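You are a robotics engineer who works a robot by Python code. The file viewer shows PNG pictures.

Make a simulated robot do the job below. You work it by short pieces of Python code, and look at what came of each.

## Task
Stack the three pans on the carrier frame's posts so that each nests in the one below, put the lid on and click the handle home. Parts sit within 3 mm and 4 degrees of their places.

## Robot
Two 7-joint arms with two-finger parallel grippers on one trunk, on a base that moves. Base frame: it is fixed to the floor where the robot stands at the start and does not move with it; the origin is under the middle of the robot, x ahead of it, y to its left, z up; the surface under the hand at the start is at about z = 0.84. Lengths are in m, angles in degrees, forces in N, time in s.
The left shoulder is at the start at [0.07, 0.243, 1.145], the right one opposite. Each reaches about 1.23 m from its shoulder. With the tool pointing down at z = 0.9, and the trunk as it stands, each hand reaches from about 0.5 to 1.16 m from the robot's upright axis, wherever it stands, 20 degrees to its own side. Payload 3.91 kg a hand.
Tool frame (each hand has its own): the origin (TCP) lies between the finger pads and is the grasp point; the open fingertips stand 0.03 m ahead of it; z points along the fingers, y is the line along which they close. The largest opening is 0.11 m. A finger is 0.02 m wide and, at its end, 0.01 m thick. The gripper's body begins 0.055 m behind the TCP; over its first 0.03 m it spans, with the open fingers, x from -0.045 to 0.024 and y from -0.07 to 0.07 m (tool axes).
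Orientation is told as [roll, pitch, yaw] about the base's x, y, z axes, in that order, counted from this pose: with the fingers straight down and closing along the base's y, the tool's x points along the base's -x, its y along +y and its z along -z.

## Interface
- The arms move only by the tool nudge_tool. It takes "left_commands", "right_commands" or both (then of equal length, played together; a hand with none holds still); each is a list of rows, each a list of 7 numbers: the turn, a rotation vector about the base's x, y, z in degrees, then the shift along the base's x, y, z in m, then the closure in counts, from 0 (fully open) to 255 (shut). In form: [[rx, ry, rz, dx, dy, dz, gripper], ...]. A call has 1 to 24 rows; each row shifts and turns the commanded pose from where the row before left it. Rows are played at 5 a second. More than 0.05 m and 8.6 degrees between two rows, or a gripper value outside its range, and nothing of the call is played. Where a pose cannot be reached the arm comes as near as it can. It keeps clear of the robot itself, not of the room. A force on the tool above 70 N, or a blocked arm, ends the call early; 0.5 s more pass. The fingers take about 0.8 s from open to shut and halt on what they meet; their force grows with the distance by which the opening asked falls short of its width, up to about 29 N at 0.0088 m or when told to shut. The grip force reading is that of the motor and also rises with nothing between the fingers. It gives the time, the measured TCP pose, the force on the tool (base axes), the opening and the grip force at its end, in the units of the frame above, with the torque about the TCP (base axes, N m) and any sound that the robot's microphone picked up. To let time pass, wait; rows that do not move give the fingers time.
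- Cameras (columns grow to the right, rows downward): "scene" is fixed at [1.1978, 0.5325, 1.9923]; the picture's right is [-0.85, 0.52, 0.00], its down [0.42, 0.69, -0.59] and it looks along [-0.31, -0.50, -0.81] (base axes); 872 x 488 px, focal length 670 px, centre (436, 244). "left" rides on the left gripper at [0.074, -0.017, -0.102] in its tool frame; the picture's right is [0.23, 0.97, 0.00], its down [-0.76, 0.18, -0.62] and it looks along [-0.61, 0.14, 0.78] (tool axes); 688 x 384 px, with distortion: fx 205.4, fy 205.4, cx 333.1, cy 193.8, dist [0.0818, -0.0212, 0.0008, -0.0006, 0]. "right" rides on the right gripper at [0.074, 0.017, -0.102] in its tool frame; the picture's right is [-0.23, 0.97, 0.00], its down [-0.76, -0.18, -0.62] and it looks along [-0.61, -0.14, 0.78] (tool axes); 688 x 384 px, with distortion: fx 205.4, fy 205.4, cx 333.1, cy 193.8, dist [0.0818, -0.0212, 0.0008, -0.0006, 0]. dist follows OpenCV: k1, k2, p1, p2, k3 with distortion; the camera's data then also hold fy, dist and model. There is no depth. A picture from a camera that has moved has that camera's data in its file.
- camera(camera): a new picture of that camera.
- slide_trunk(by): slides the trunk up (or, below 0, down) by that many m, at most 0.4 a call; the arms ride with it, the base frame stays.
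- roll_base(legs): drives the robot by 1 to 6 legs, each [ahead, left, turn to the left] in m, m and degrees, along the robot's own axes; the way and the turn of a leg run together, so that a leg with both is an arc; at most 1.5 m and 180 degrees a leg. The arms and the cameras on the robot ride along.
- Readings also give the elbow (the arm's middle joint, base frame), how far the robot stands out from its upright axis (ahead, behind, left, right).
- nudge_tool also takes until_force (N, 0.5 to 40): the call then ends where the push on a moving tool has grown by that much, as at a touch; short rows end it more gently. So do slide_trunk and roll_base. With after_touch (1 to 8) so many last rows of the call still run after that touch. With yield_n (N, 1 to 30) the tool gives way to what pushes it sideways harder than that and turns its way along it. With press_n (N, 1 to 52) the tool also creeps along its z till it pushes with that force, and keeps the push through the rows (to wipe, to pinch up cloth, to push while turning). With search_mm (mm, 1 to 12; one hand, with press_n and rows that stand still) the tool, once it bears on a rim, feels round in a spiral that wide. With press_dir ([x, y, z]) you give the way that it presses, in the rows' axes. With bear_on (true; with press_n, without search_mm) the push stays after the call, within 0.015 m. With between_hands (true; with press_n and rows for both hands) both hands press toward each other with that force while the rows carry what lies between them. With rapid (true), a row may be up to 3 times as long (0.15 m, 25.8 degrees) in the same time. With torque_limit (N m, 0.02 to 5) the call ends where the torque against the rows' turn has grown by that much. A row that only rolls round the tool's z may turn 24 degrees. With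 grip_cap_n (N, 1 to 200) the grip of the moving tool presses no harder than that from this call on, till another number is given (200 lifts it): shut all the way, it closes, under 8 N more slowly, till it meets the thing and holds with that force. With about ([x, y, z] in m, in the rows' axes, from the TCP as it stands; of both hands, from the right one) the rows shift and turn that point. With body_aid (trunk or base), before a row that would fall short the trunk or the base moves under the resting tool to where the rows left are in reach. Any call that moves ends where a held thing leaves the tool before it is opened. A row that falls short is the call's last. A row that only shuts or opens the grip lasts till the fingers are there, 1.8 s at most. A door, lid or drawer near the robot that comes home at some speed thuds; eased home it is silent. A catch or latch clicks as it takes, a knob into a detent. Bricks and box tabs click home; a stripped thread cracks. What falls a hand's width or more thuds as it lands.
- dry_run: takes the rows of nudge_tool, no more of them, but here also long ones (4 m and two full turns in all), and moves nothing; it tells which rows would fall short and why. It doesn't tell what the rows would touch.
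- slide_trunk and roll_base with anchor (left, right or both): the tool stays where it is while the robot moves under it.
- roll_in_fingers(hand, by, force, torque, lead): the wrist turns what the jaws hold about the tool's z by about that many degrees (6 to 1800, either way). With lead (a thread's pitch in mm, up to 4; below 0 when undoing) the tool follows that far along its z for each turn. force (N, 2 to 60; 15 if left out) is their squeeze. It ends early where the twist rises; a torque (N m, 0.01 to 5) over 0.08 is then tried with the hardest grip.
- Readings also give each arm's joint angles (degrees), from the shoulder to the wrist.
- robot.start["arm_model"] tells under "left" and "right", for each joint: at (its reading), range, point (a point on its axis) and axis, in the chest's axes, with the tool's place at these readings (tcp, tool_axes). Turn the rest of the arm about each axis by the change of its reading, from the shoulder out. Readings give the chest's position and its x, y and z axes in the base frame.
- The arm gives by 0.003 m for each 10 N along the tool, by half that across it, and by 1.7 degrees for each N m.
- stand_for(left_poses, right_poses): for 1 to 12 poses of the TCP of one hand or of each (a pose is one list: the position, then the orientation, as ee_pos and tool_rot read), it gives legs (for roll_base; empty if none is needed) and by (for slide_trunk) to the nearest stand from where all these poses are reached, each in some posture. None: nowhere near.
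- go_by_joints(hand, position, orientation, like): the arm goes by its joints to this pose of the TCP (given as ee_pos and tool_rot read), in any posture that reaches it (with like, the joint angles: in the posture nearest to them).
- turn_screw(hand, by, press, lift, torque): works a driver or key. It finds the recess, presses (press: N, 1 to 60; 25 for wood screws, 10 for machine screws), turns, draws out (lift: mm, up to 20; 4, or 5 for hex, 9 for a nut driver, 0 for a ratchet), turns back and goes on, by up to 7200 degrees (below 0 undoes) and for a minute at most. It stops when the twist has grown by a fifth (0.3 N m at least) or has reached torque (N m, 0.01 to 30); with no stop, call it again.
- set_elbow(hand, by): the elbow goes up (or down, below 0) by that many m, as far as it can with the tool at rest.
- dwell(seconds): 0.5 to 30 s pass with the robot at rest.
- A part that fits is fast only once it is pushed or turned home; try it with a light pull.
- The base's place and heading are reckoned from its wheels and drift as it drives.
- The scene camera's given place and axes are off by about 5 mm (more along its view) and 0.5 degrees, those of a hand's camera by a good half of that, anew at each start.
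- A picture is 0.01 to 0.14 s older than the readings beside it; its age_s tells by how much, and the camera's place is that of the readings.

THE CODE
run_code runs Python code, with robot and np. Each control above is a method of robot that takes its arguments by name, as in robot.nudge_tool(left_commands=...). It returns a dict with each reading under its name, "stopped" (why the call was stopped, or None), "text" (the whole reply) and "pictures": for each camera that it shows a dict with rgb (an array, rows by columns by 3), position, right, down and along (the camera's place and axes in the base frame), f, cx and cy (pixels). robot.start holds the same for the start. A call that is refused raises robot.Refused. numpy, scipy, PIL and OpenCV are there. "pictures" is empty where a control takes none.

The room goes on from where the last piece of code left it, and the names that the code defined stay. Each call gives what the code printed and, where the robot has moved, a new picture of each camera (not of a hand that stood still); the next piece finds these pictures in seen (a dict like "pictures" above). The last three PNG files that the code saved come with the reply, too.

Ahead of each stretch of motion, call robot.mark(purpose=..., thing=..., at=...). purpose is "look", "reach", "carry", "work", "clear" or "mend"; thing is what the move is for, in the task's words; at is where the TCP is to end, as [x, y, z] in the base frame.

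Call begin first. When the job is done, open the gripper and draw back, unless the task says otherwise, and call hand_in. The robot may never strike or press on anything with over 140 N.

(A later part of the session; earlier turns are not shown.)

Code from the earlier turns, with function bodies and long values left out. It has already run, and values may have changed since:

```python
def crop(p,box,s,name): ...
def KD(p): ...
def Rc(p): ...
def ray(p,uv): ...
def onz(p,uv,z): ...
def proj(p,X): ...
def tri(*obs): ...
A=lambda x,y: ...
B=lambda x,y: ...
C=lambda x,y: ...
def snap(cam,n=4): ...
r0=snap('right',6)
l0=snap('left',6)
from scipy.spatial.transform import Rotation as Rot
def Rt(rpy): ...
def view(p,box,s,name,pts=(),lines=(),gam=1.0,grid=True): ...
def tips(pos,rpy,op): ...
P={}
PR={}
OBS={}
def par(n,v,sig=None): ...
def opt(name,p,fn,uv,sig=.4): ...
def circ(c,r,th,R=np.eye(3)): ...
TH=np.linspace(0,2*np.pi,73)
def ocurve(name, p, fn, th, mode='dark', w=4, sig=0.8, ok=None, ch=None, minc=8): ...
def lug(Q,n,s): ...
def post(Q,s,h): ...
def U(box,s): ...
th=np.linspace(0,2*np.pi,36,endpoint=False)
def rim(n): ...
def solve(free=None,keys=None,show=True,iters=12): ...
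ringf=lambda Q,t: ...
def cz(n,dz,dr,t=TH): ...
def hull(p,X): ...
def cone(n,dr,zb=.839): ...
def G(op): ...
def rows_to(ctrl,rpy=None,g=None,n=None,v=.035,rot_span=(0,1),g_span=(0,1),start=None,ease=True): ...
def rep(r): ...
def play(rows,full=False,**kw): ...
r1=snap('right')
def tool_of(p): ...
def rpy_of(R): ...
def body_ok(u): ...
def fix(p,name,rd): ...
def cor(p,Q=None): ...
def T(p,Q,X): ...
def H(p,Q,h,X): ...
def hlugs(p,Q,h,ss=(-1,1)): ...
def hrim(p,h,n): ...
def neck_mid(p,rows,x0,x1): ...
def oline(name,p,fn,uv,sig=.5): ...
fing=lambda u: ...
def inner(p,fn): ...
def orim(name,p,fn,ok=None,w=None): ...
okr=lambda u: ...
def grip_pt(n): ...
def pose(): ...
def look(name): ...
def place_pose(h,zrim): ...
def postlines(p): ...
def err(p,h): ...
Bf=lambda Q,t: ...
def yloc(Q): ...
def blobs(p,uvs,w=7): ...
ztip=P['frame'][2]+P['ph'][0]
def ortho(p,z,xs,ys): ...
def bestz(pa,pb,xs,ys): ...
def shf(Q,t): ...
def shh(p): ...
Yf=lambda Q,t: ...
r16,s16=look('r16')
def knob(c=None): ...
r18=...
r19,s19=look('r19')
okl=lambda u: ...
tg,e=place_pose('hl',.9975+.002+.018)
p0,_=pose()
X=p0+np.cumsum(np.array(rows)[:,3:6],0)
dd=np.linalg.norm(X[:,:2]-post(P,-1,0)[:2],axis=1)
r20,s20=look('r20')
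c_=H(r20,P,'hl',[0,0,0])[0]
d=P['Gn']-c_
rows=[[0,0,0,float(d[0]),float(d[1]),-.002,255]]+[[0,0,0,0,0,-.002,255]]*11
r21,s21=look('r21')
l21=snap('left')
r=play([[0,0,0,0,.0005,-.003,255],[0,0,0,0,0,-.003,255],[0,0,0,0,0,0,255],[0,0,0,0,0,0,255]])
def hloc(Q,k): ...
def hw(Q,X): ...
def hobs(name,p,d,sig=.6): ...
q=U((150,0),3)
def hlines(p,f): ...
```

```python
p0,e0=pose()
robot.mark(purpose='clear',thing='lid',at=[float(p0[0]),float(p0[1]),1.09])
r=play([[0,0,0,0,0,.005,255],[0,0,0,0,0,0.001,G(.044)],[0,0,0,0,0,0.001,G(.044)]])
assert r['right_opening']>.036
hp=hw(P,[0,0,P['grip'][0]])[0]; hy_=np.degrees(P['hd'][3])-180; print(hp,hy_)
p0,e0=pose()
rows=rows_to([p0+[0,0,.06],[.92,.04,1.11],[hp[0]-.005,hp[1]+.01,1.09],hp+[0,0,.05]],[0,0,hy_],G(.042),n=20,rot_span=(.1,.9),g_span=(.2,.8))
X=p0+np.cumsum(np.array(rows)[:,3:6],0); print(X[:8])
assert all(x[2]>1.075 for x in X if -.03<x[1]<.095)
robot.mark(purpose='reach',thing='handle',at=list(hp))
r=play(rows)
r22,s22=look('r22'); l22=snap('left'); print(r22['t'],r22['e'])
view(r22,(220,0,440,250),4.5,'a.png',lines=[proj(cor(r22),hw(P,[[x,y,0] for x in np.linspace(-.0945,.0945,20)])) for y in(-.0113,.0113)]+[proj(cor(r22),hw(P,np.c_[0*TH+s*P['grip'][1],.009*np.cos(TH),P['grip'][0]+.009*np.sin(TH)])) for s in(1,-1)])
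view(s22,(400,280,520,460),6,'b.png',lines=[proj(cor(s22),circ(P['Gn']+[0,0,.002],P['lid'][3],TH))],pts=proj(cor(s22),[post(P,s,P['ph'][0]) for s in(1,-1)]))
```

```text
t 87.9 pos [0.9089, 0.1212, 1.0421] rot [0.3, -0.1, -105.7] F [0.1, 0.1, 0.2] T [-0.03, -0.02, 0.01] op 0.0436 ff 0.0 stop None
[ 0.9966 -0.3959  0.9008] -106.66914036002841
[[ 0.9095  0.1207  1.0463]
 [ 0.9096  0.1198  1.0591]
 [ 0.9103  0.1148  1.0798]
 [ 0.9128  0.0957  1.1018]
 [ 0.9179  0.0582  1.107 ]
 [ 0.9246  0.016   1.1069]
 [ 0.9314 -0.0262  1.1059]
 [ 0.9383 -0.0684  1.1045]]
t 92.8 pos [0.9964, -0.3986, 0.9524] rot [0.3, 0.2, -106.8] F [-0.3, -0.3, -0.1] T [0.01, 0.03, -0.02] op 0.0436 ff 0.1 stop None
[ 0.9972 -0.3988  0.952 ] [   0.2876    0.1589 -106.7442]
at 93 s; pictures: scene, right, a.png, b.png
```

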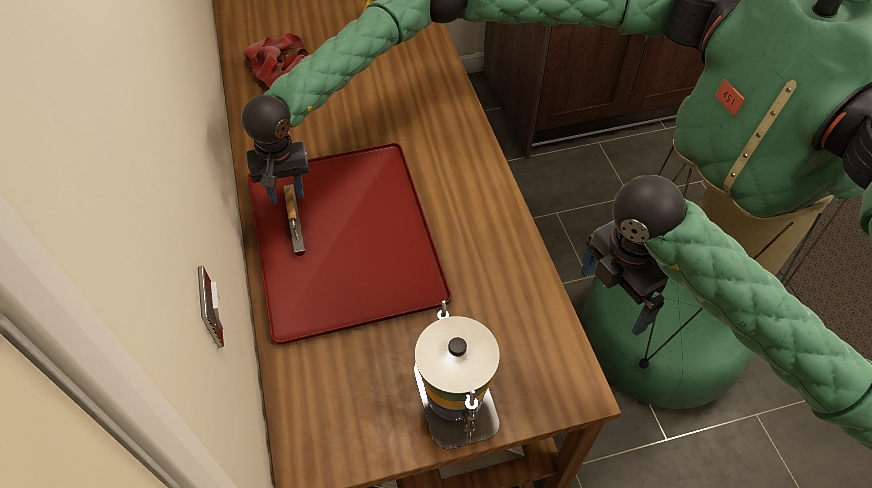

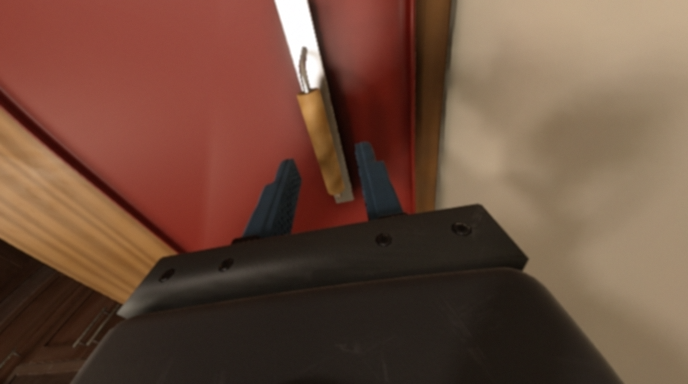

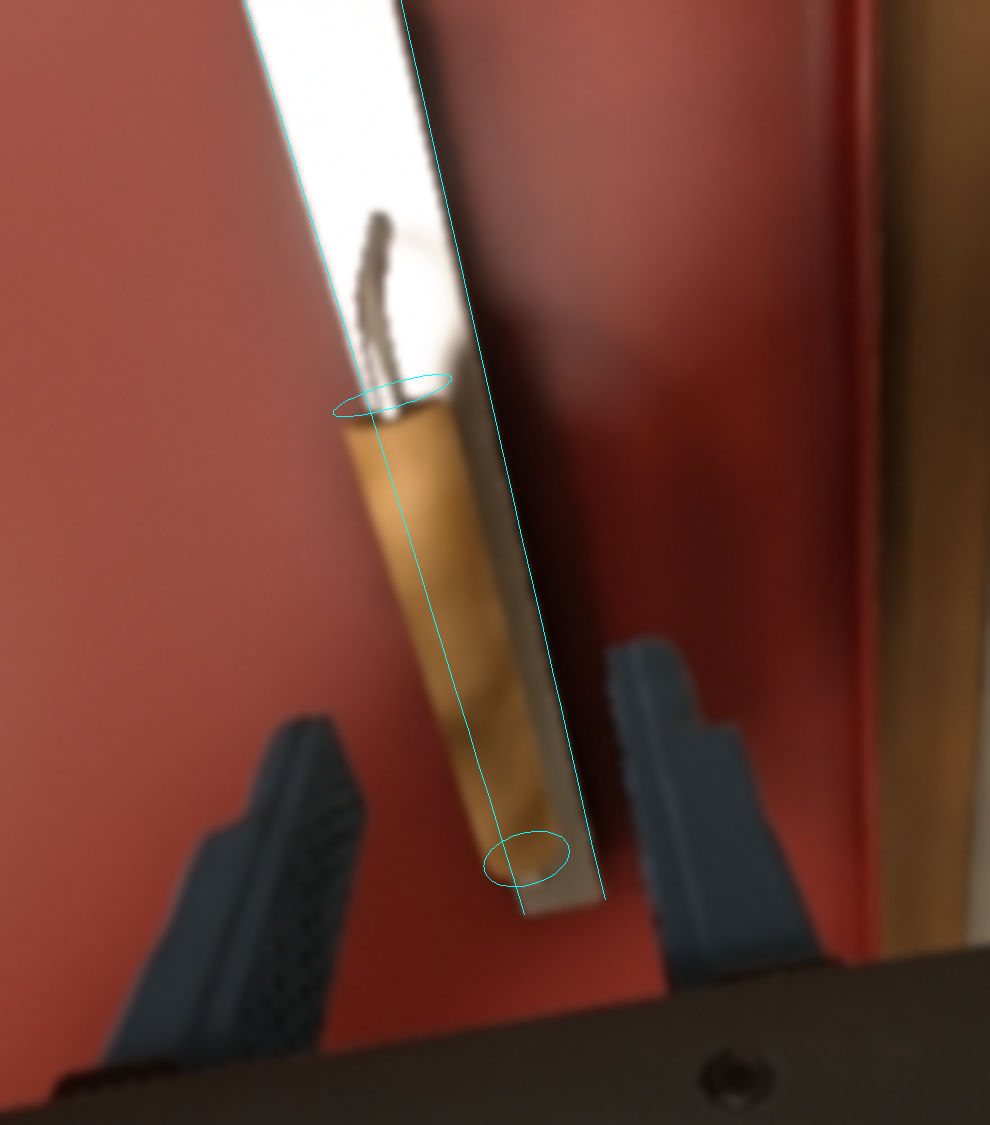

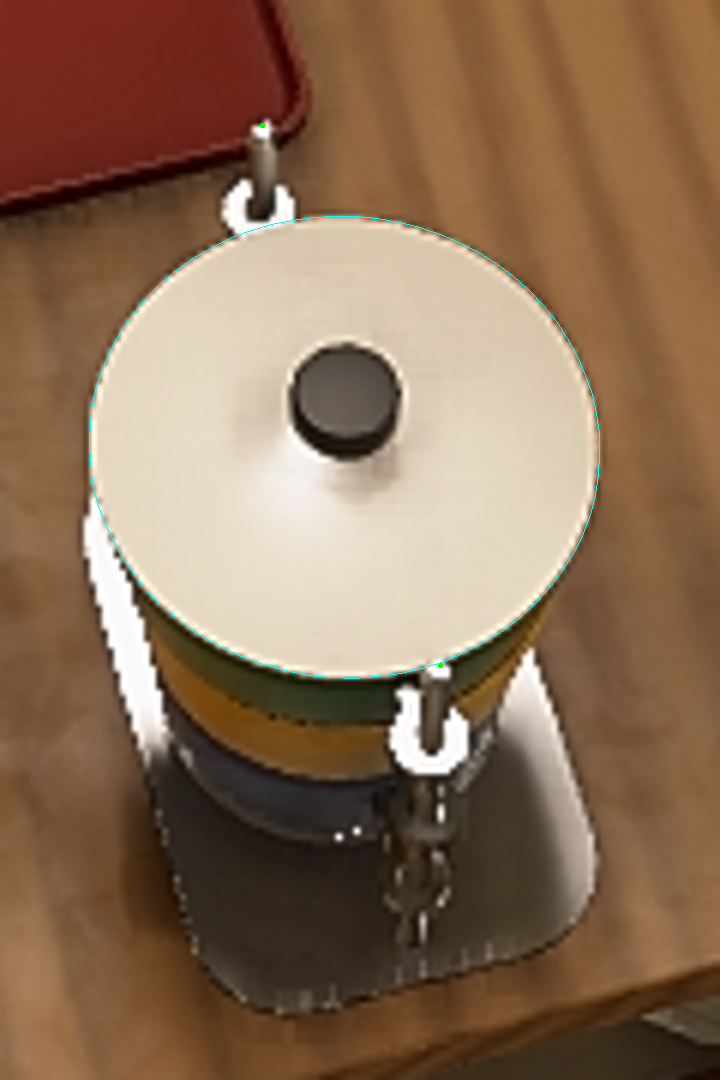

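```python
q=U((220,0),4.5); par('wf',.055)
_hl=hloc
def hloc(Q,k): return [Q['wf'][0],0,0] if k=='w+' else [-Q['wf'][0],0,0] if k=='w-' else _hl(Q,k)
hobs('h r22',r22,{'nn':q(526,916),'nf':q(605,902),'g+':q(397,412),'g-':q(521,857),'w+':q(379,221)})
oline('h r22l',r22,lambda Q:hw(Q,[[.09,0,0],[0,0,0]]),[q(322,10)])
hobs('h sw',s21,{'w+':U((275,178),13)(288,790)}); hobs('h r1w',r1,{'w+':U((380,160),6)(947,140),'w-':U((380,160),6)(261,247)},.8)
solve(['hd','bar','grip','wf','n_r22'],[k for k in OBS if k.startswith('h ')])
hp=hw(P,[0,0,P['grip'][0]+.014])[0]; hy_=np.degrees(P['hd'][3])-180; print(hp,hy_)
r=play(rows_to([hp],[0,0,hy_],G(.036),n=4,start=(r22['t']+P['n_r22'],r22['e'])))
r=play([[0,0,0,0,0,0,255]])
r23,s23=look('r23'); print(r23['t'],r23['e'])
view(r23,(220,0,440,250),4.5,'a.png')
view(s23,(265,168,325,262),11,'b.png',gam=.7)
```

```text
hd [ 0.9965 -0.3956  0.8582  1.2797] +- [0.0003 0.0003 0.0004 0.0025]
bar [0.0946 0.0112] +- [0.0003 0.0003]
grip [0.0434 0.0422 0.009 ] +- [0.0007 0.0003 0.1   ]
wf [0.0616] +- [0.0004]
n_r22 [ 0.0002  0.0005 -0.0001] +- [0.0003 0.0003 0.0004]
{'h s': 0.7, 'h r0': 0.8, 'h l0': 0.5, 'h r18': 0.9, 'h r1': 1.2, 'h r22': 0.6, 'h r22l': 0.5, 'h sw': 0.8, 'h r1w': 0.6}
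[ 0.9965 -0.3956  0.9156] -106.67882991471409
t 94.0 pos [0.997, -0.3958, 0.9158] rot [0.2, 0.1, -106.8] F [-0.3, -0.6, 0.5] T [0.02, 0.01, -0.01] op 0.0367 ff 0.1 stop None
t 94.8 pos [0.9967, -0.3939, 0.9159] rot [-0.1, -0.3, -106.8] F [0.3, 0.3, 0.0] T [-0.06, 0.04, -0.03] op 0.0151 ff 29.1 stop None
[ 0.997  -0.3941  0.9149] [  -0.1508   -0.2596 -106.8208]
at 95 s; pictures: scene, right, a.png, b.png
```

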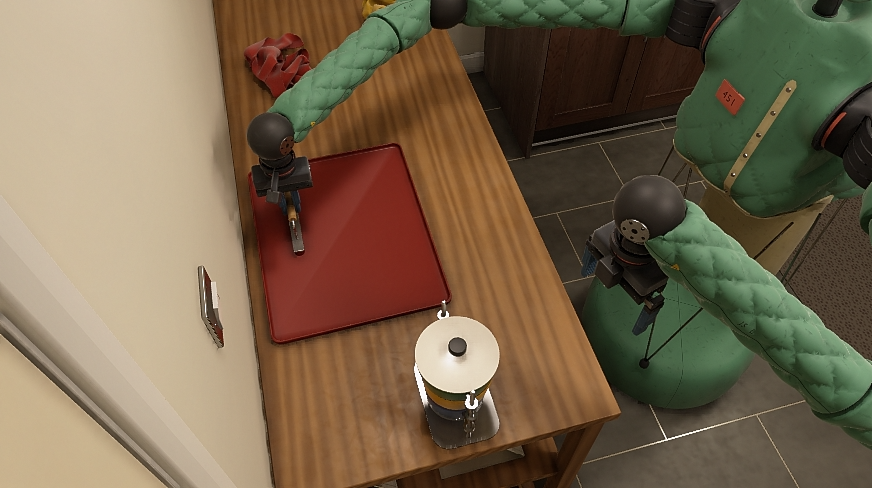

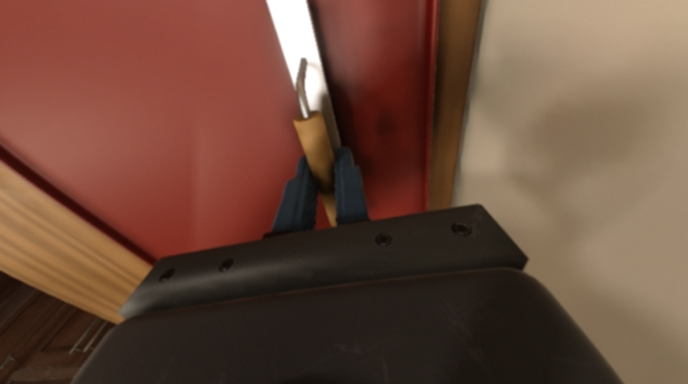

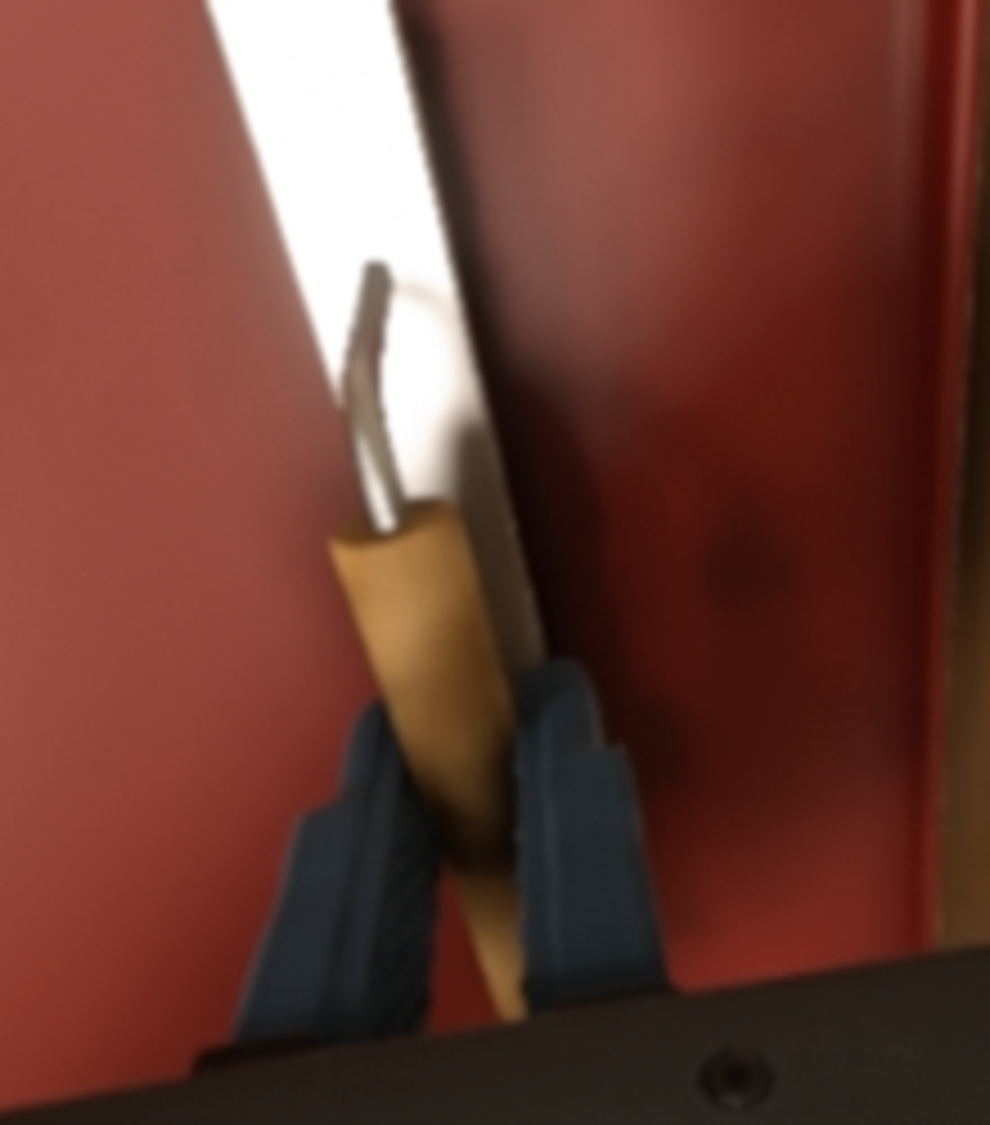

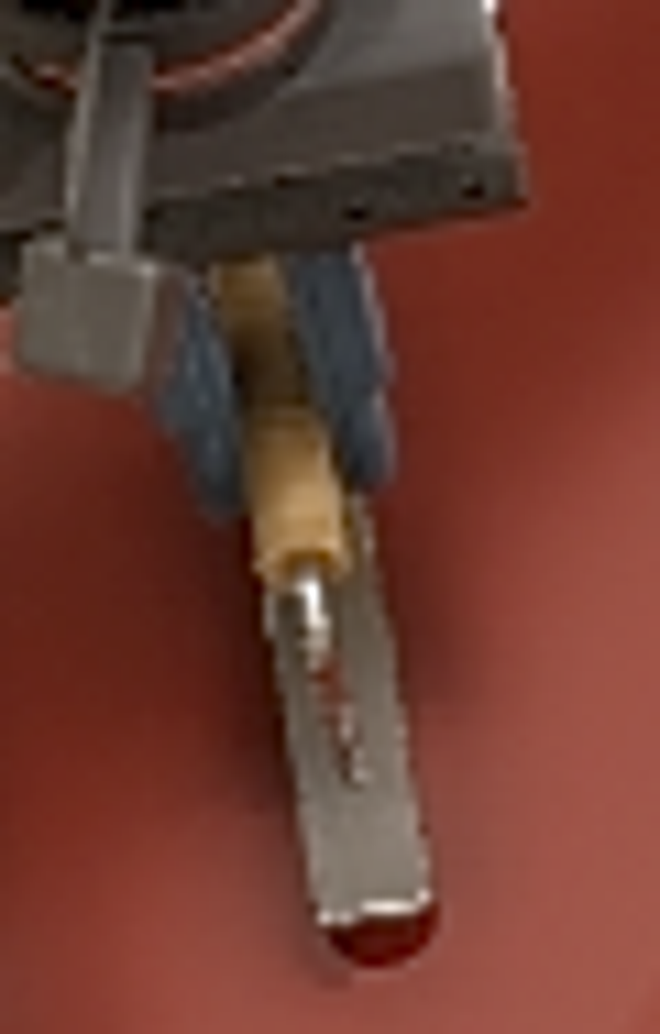

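```python
par('hh',[0,0,.057,0,0,0],[.005,.003,.003,.02,.01,.01])
def hH(p,h,Q,X): return H(p,Q,h,np.atleast_2d(X)*[-1,-1,1])
def hhobs(name,p,pt,h,d,sig=.6): opt(name,p,lambda Q:hH(pt,h,Q,[hloc(Q,k) for k in d]),list(d.values()),sig)
q=U((220,0),4.5); hhobs('hh r23',r23,r23,'hh',{'g+':q(393,522),'w+':q(377,274)})
oline('hh r23l',r23,lambda Q:hH(r23,'hh',Q,[[.09,0,0],[0,0,0]]),[q(301,10),q(410,390)])
q=U((265,168),11); hhobs('hh s23',s23,r23,'hh',{'pn':q(434,900),'pf':q(317,922),'g+':q(303,568)},.5)
solve(['hh','n_r23'],['hh r23','hh r23l','hh s23'])
tg,e=place_pose('hh',ztip+.018+.013); print(tg,e)
p0,_=pose()
rows=rows_to([p0+[0,0,.15],[.97,-.22,1.155],[tg[0],tg[1],1.16],tg],e,255,n=21,rot_span=(.1,.8))
X=p0+np.cumsum(np.array(rows)[:,3:6],0); print(X[8:])
assert all(x[2]>1.13 for x in X if -.08<x[1]<.11)
robot.mark(purpose='carry',thing='handle',at=[float(tg[0]),float(tg[1]),1.10])
r=play(rows)
r24,s24=look('r24'); print(r24['t'],r24['e'])
f=lambda X:hH(r24,'hh',P,X)
view(r24,(220,0,440,250),4.5,'a.png',lines=[proj(cor(r24),f([[x,y,0] for x in np.linspace(0,.09,20)])) for y in(-.0112,.0112)]+[proj(cor(r24),circ(P['Gn']+[0,0,.002],P['lid'][3],TH))],pts=proj(cor(r24),f([hloc(P,'g+'),hloc(P,'w+')])))
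view(s24,(410,270,520,420),8,'b.png',lines=hlines(s24,f),gam=.7)
```

```text
hh [-0.0017  0.0005  0.0552 -0.      0.0036  0.0027] +- [0.0003 0.0006 0.0015 0.0088 0.0078 0.0075]
n_r23 [ 0.0001 -0.0001  0.    ] +- [0.0004 0.0005 0.0005]
{'hh r23': 0.1, 'hh r23l': 0.5, 'hh s23': 0.7}
[0.9094 0.1225 1.1198] [   0.0019   -0.2068 -105.8793]
[[ 0.9762 -0.2612  1.1288]
 [ 0.9694 -0.2201  1.1401]
 [ 0.9622 -0.1781  1.1478]
 [ 0.955  -0.1358  1.153 ]
 [ 0.9475 -0.0933  1.1561]
 [ 0.94   -0.0508  1.1575]
 [ 0.9325 -0.0082  1.1574]
 [ 0.925   0.0344  1.1555]
 [ 0.9186  0.0706  1.1511]
 [ 0.9137  0.0981  1.1441]
 [ 0.9106  0.1157  1.1341]
 [ 0.9094  0.1221  1.1238]
 [ 0.9094  0.1225  1.1198]]
t 100.1 pos [0.9077, 0.121, 1.1187] rot [-0.3, 0.1, -105.8] F [1.0, 0.4, -1.7] T [0.0, -0.03, 0.0] op 0.0151 ff 28.6 stop None
[0.9084 0.1206 1.1191] [  -0.2721    0.0858 -105.8142]
at 100 s; pictures: scene, right, a.png, b.png
```

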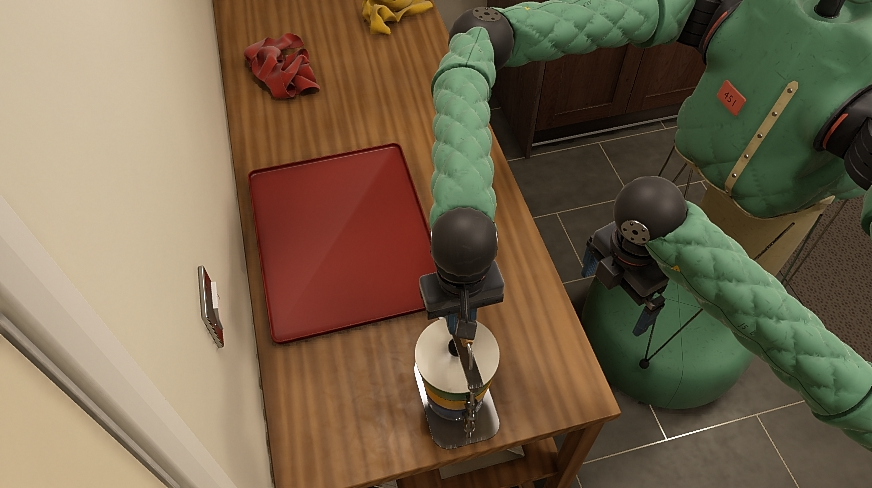

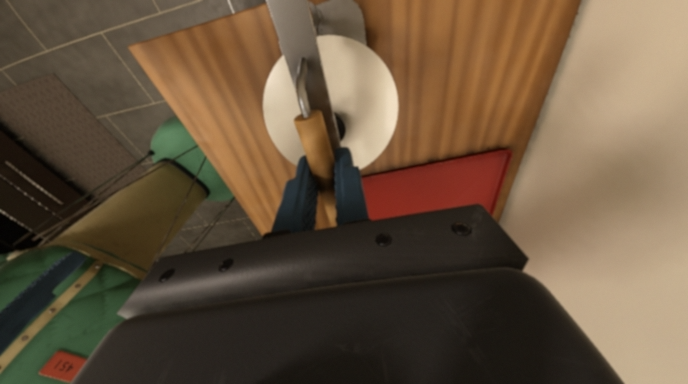

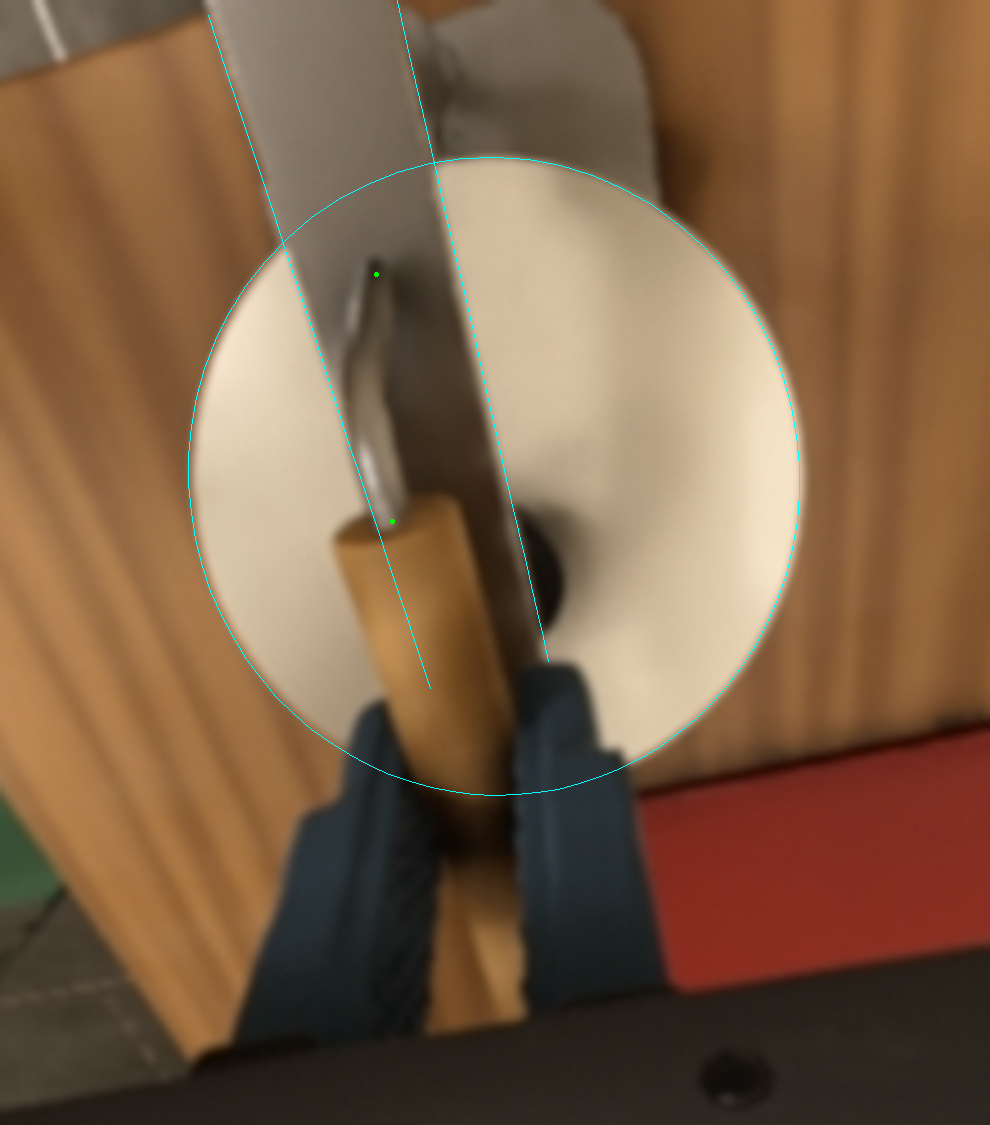

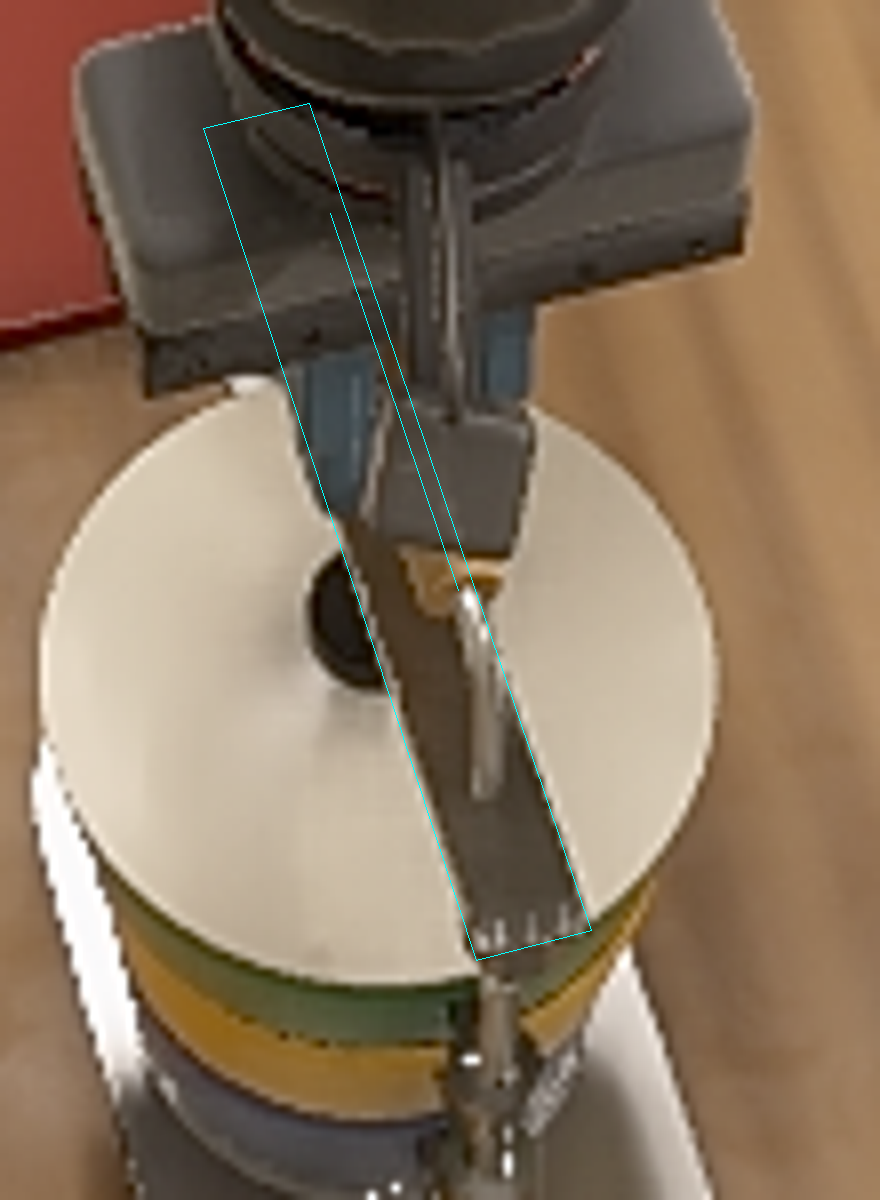

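```python
par('Ln',[*P['Gn'][:2],.9995],[.003,.003,.0004]); Lf=lambda Q,t:circ(Q['Ln'],Q['lid'][3],t)
ocurve('Ln s22',s22,Lf,th,mode='edge',ch=[0,0,1],w=2.5)
ocurve('Ln r24',r24,Lf,th,mode='edge',ch=[0,0,1],w=3,ok=lambda u:(u[0]<280 and u[1]>60) or (u[0]>370) or (u[0]<295 and u[1]>120))
q=U((220,0),4.5); hhobs('hh r24',r24,r24,'hh',{'g+':q(394,520),'w+':q(377,273)})
q=U((410,270),8); hhobs('hh s24',s24,r24,'hh',{'pn':q(590,928),'pf':q(475,957),'w+':q(484,790)},.6)
oline('hh s24l',s24,lambda Q:hH(r24,'hh',Q,[[.09,-.011,0],[0,-.011,0]]),[q(337,535),q(430,815)],.4)
PR['hh']=(np.array([-.0016,0,.0567,0,0,0]),np.array([.001,.001,.001,.01,.005,.005]))
solve(['hh','n_r23','n_r24','Ln'],['hh r23','hh r23l','hh s23','hh r24','hh s24','hh s24l','Ln s22','Ln r24'])
def herr(p,h='hh'):
    L=hH(p,h,P,[[-.083,0,-.018],[.083,0,-.018]]); Pp=np.array([post(P,s,P['ph'][0]) for s in(-1,1)])
    d=Pp-L; v=L[1]-L[0]; dy=np.degrees(P['frame'][3]-np.arctan2(v[1],v[0])); print('post-socket',d,'yaw',dy); return d.mean(0),dy
d,dy=herr(r24)
assert np.linalg.norm(d[:2])<.004
rows=[[0,0,float(dy),float(d[0]),float(d[1]),-.002,255]]+[[0,0,0,0,0,-.0025,255]]*12
r=play(rows,until_force=5); print(r['text'].splitlines()[-3:])
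r25,s25=look('r25'); print(r25['t'],r25['e']); herr(r25)
f=lambda X:hH(r25,'hh',P,X)
view(r25,(220,0,440,250),4.5,'a.png',lines=[proj(cor(r25),f([[x,y,0] for x in np.linspace(0,.09,20)])) for y in(-.0112,.0112)]+[proj(cor(r25),Lf(P,TH))],pts=proj(cor(r25),f([hloc(P,'g+'),hloc(P,'w+')])))
view(s25,(410,270,520,420),8,'b.png',gam=.7)
```

```text
hh [-0.0018  0.0004  0.0558 -0.0009  0.0035  0.0013] +- [0.0002 0.0003 0.0008 0.0056 0.0042 0.004 ]
n_r23 [ 0.0001 -0.0001  0.0001] +- [0.0004 0.0005 0.0005]
n_r24 [-0.0001 -0.      0.0002] +- [0.0003 0.0003 0.0004]
Ln [0.9094 0.1194 0.9994] +- [0.0003 0.0003 0.0003]
{'hh r23': 0.3, 'hh r23l': 0.6, 'hh s23': 0.7, 'hh r24': 0.3, 'hh s24': 0.5, 'hh s24l': 0.4, 'Ln s22': 0.4, 'Ln r24': 0.2}
post-socket [[ 0.0014  0.0015 -0.0116]
 [ 0.0014  0.0015 -0.0124]] yaw 0.014508127916069986
t 103.4 pos [0.9102, 0.1234, 1.0893] rot [0.0, -0.2, -105.9] F [4.0, -1.4, -3.1] T [0.04, 0.02, -0.03] op 0.0151 ff 29.2 stop stopped in row 13 (right hand): the force on the tool changed by as much as was asked; the commanded pose now lies on the row's line, as far along as the tool got
['chest axes: [[0.9999, 0.0, -0.0119], [0.0, 1.0, -0.0027], [0.0119, 0.0027, 0.9999]]', 'heard: snap', "stopped in row 13 (right hand): the force on the tool changed by as much as was asked; the commanded pose now lies on the row's line, as far along as the tool got"]
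[0.9097 0.1228 1.0893] [  -0.0286   -0.1733 -105.9035]
post-socket [[-0.0001 -0.0003  0.0181]
 [-0.0004 -0.0003  0.018 ]] yaw 0.10300843672481796
at 103 s; pictures: scene, right, a.png, b.png
```

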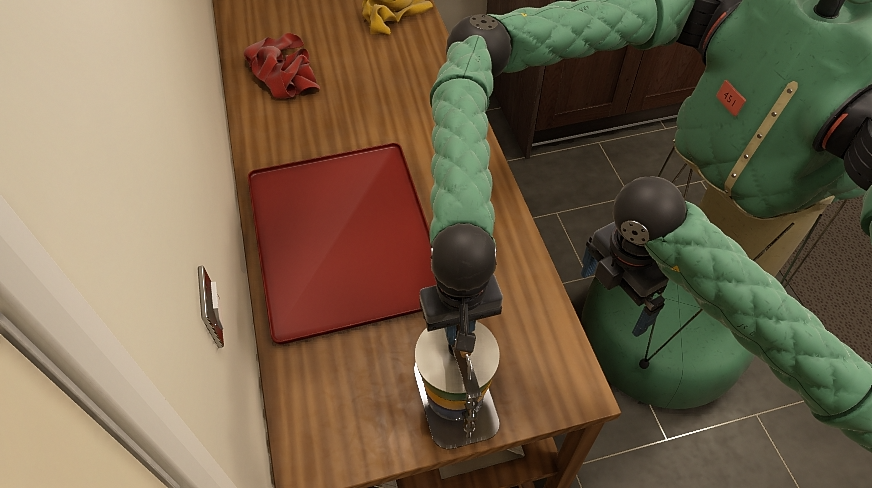

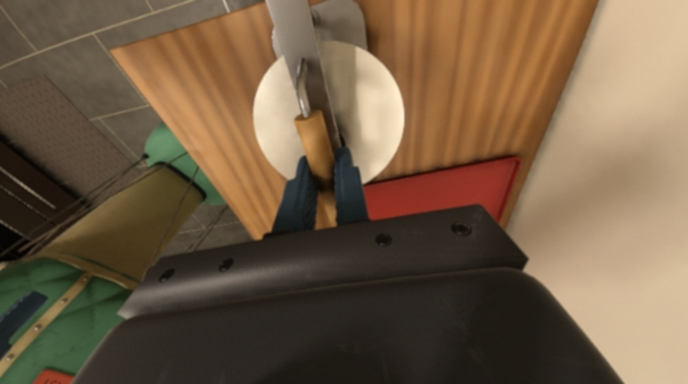

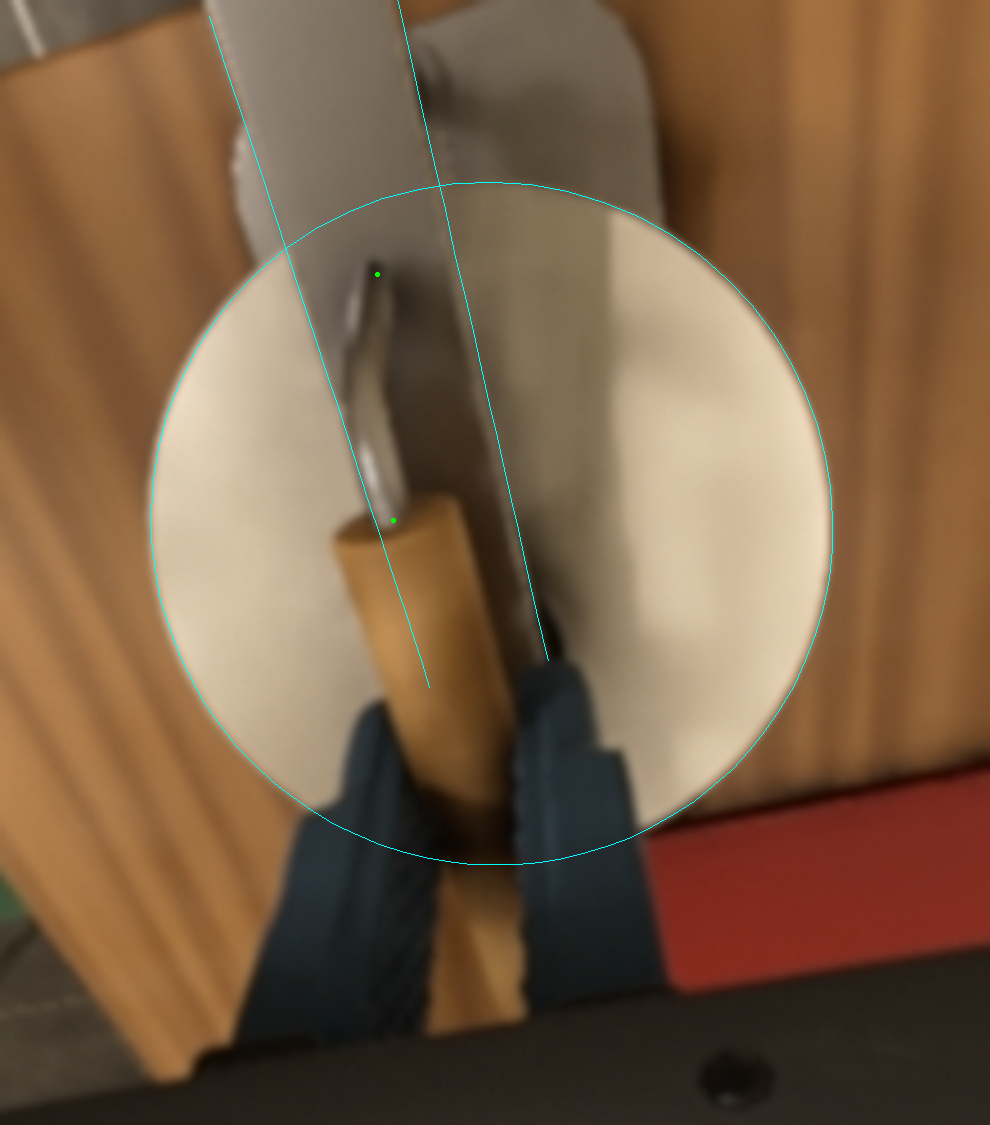

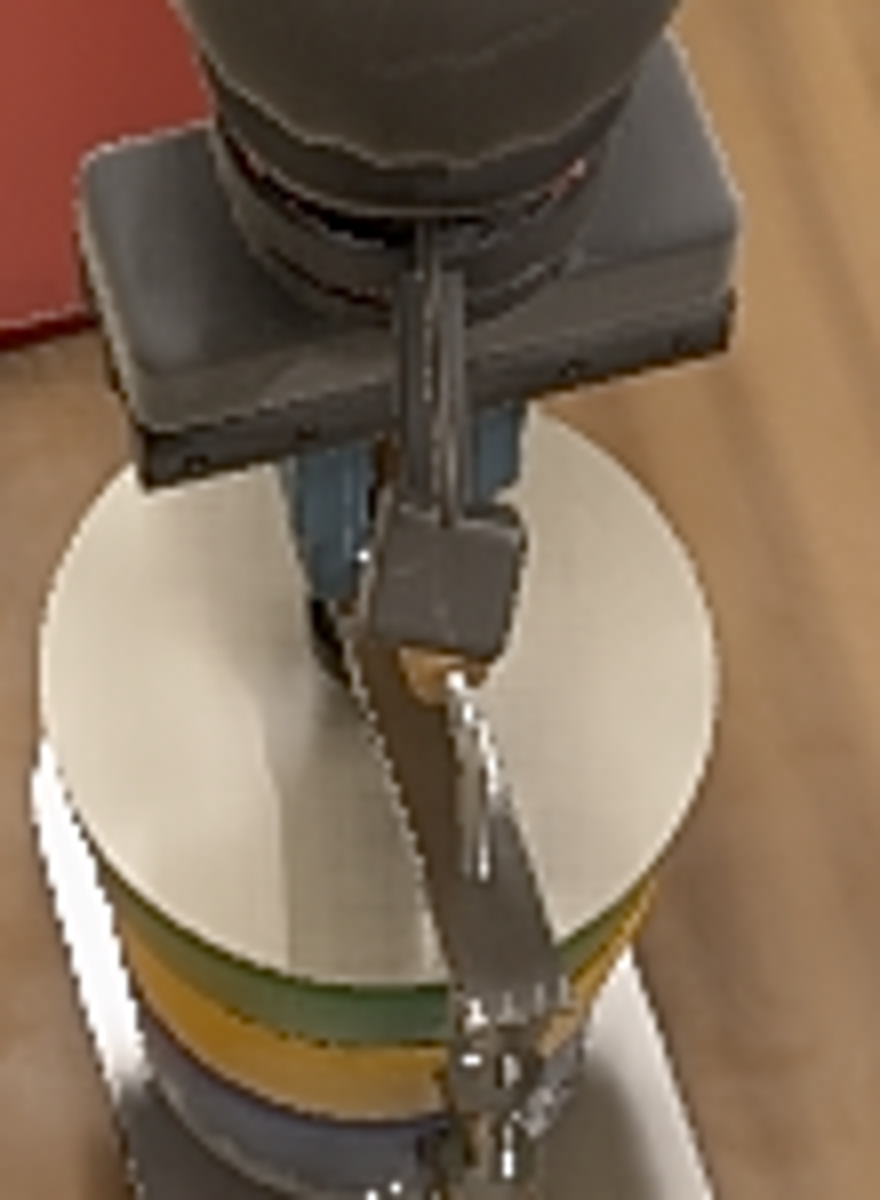

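```python
robot.mark(purpose='work',thing='handle',at=[.910,.1226,1.089])
r=play([[0,0,0,.0004,0,-.003,255],[0,0,0,0,0,-.004,255],[0,0,0,0,0,0,255],[0,0,0,0,0,0,255]]); print([l for l in r['text'].splitlines() if 'heard' in l],pose())
r=play([[0,0,0,0,0,.005,255],[0,0,0,0,0,.004,255],[0,0,0,0,0,0,255],[0,0,0,0,0,0,255],[0,0,0,0,0,0,255]]); print([l for l in r['text'].splitlines() if 'heard' in l],pose())
r26,s26=look('r26')
f=lambda X:hH(r26,'hh',P,X)
view(r26,(220,0,440,250),4.5,'a.png',lines=[proj(cor(r25),Lf(P,TH))],pts=proj(cor(r26),f([hloc(P,'g+'),hloc(P,'w+')])))
```

```text
t 104.2 pos [0.9102, 0.1234, 1.0893] rot [0.1, -0.2, -105.9] F [4.2, -4.0, 10.0] T [-0.02, -0.02, 0.01] op 0.0151 ff 29.1 stop None
[] (array([0.9104, 0.1231, 1.0897]), array([   0.1599,   -0.1589, -105.9269]))
t 105.4 pos [0.909, 0.1242, 1.0932] rot [0.2, -0.2, -105.9] F [0.5, -0.8, -1.4] T [-0.01, -0.05, -0.04] op 0.0151 ff 28.9 stop None
['heard: pop'] (array([0.9092, 0.1243, 1.093 ]), array([   0.2032,   -0.1631, -105.8547]))
at 105 s; pictures: scene, right, a.png
```

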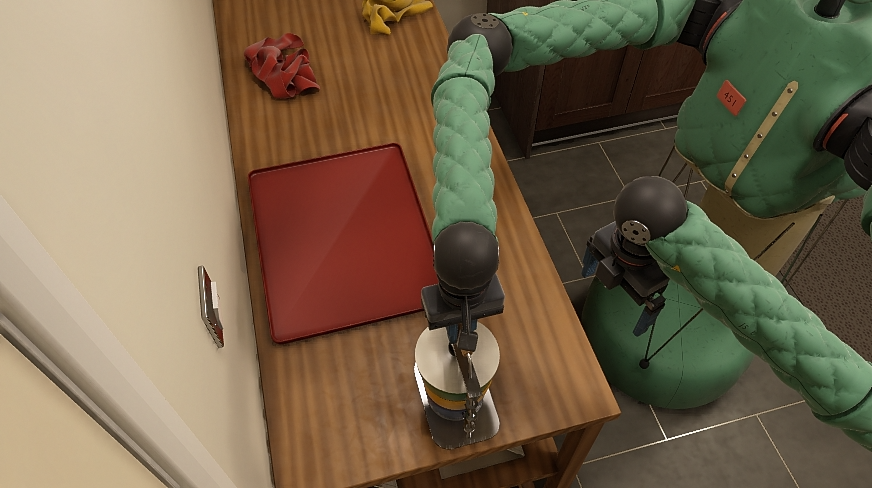

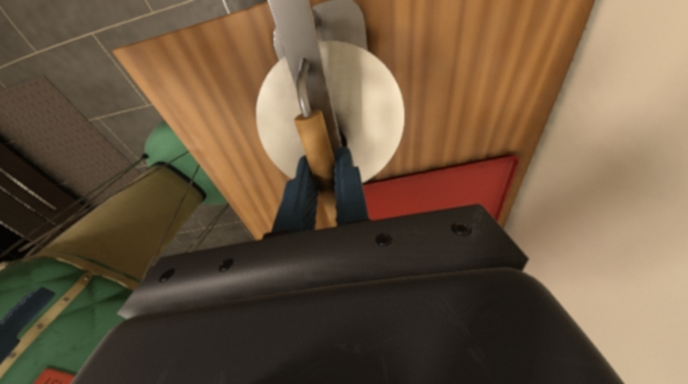

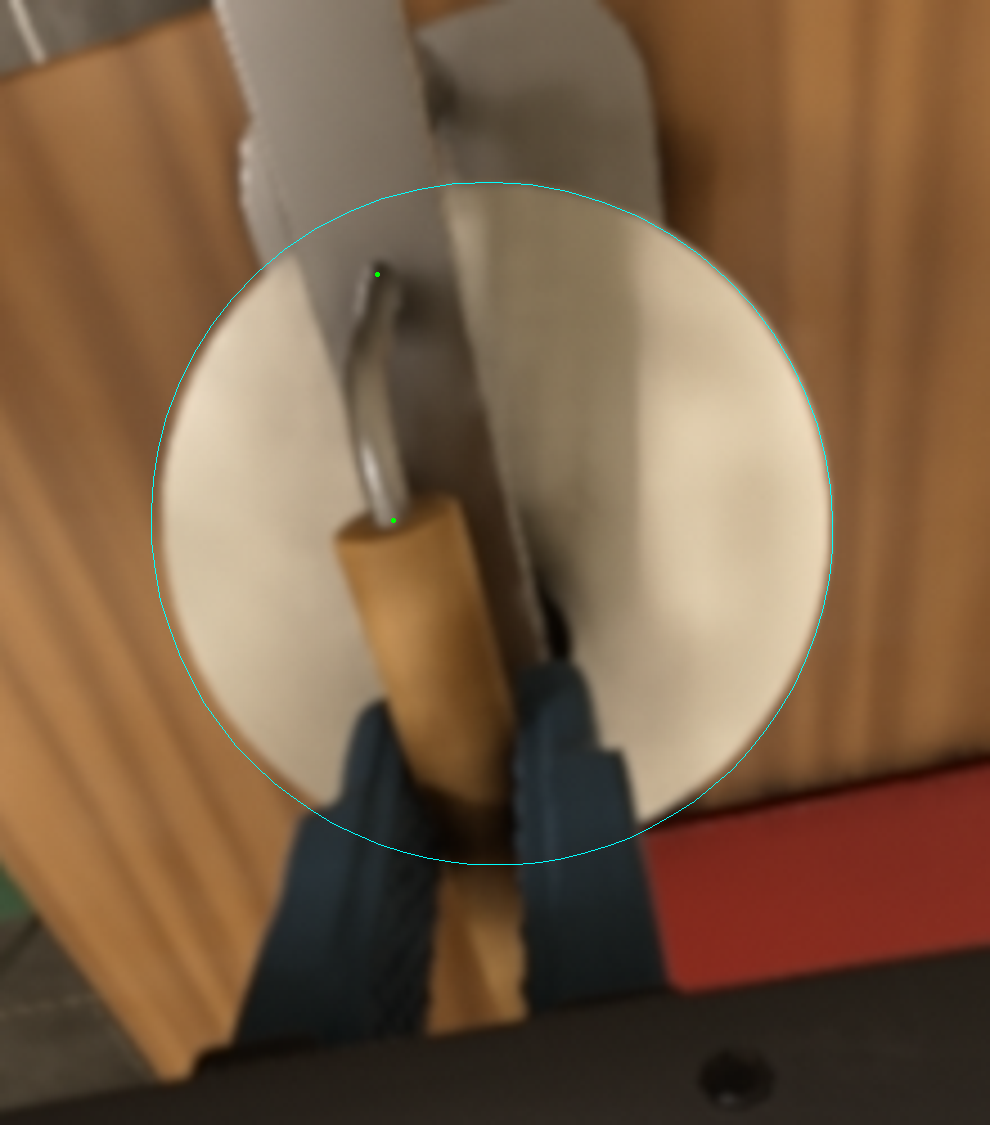

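```python
def heard(r): return [l for l in r['text'].splitlines() if 'heard' in l]
robot.mark(purpose='mend',thing='handle',at=[.910,.123,1.089])
r=play([[0,0,0,0,0,.005,255],[0,0,0,0,0,.009,255],[0,0,0,.0003,-.0009,.005,255]]); print(heard(r),pose())
r=play([[0,0,0,0,0,-.004,255]]*4+[[0,0,0,0,0,-.002,255]]*14,until_force=24); print(heard(r),pose())
r27,s27=look('r27')
f=lambda X:hH(r27,'hh',P,X)
view(r27,(220,0,440,250),4.5,'a.png',lines=[proj(cor(r25),Lf(P,TH))],pts=proj(cor(r27),f([hloc(P,'g+'),hloc(P,'w+')])))
```

```text
t 106.3 pos [0.9098, 0.1238, 1.1121] rot [0.2, -0.1, -105.7] F [1.0, 0.1, -0.6] T [0.01, 0.01, -0.02] op 0.0151 ff 28.8 stop None
[] (array([0.9096, 0.1237, 1.1123]), array([   0.1058,   -0.1158, -105.7794]))
t 110.3 pos [0.9097, 0.1232, 1.0833] rot [0.2, 0.0, -105.7] F [-2.6, -0.9, -1.1] T [0.02, -0.16, -0.06] op 0.0158 ff 29.2 stop stopped in row 17 (right hand): the force on the tool changed by as much as was asked; the commanded pose now lies on the row's line, as far along as the tool got
['heard: snap'] (array([0.91  , 0.1234, 1.0837]), array([   0.1482,   -0.0315, -105.8047]))
at 110 s; pictures: scene, right, a.png
```

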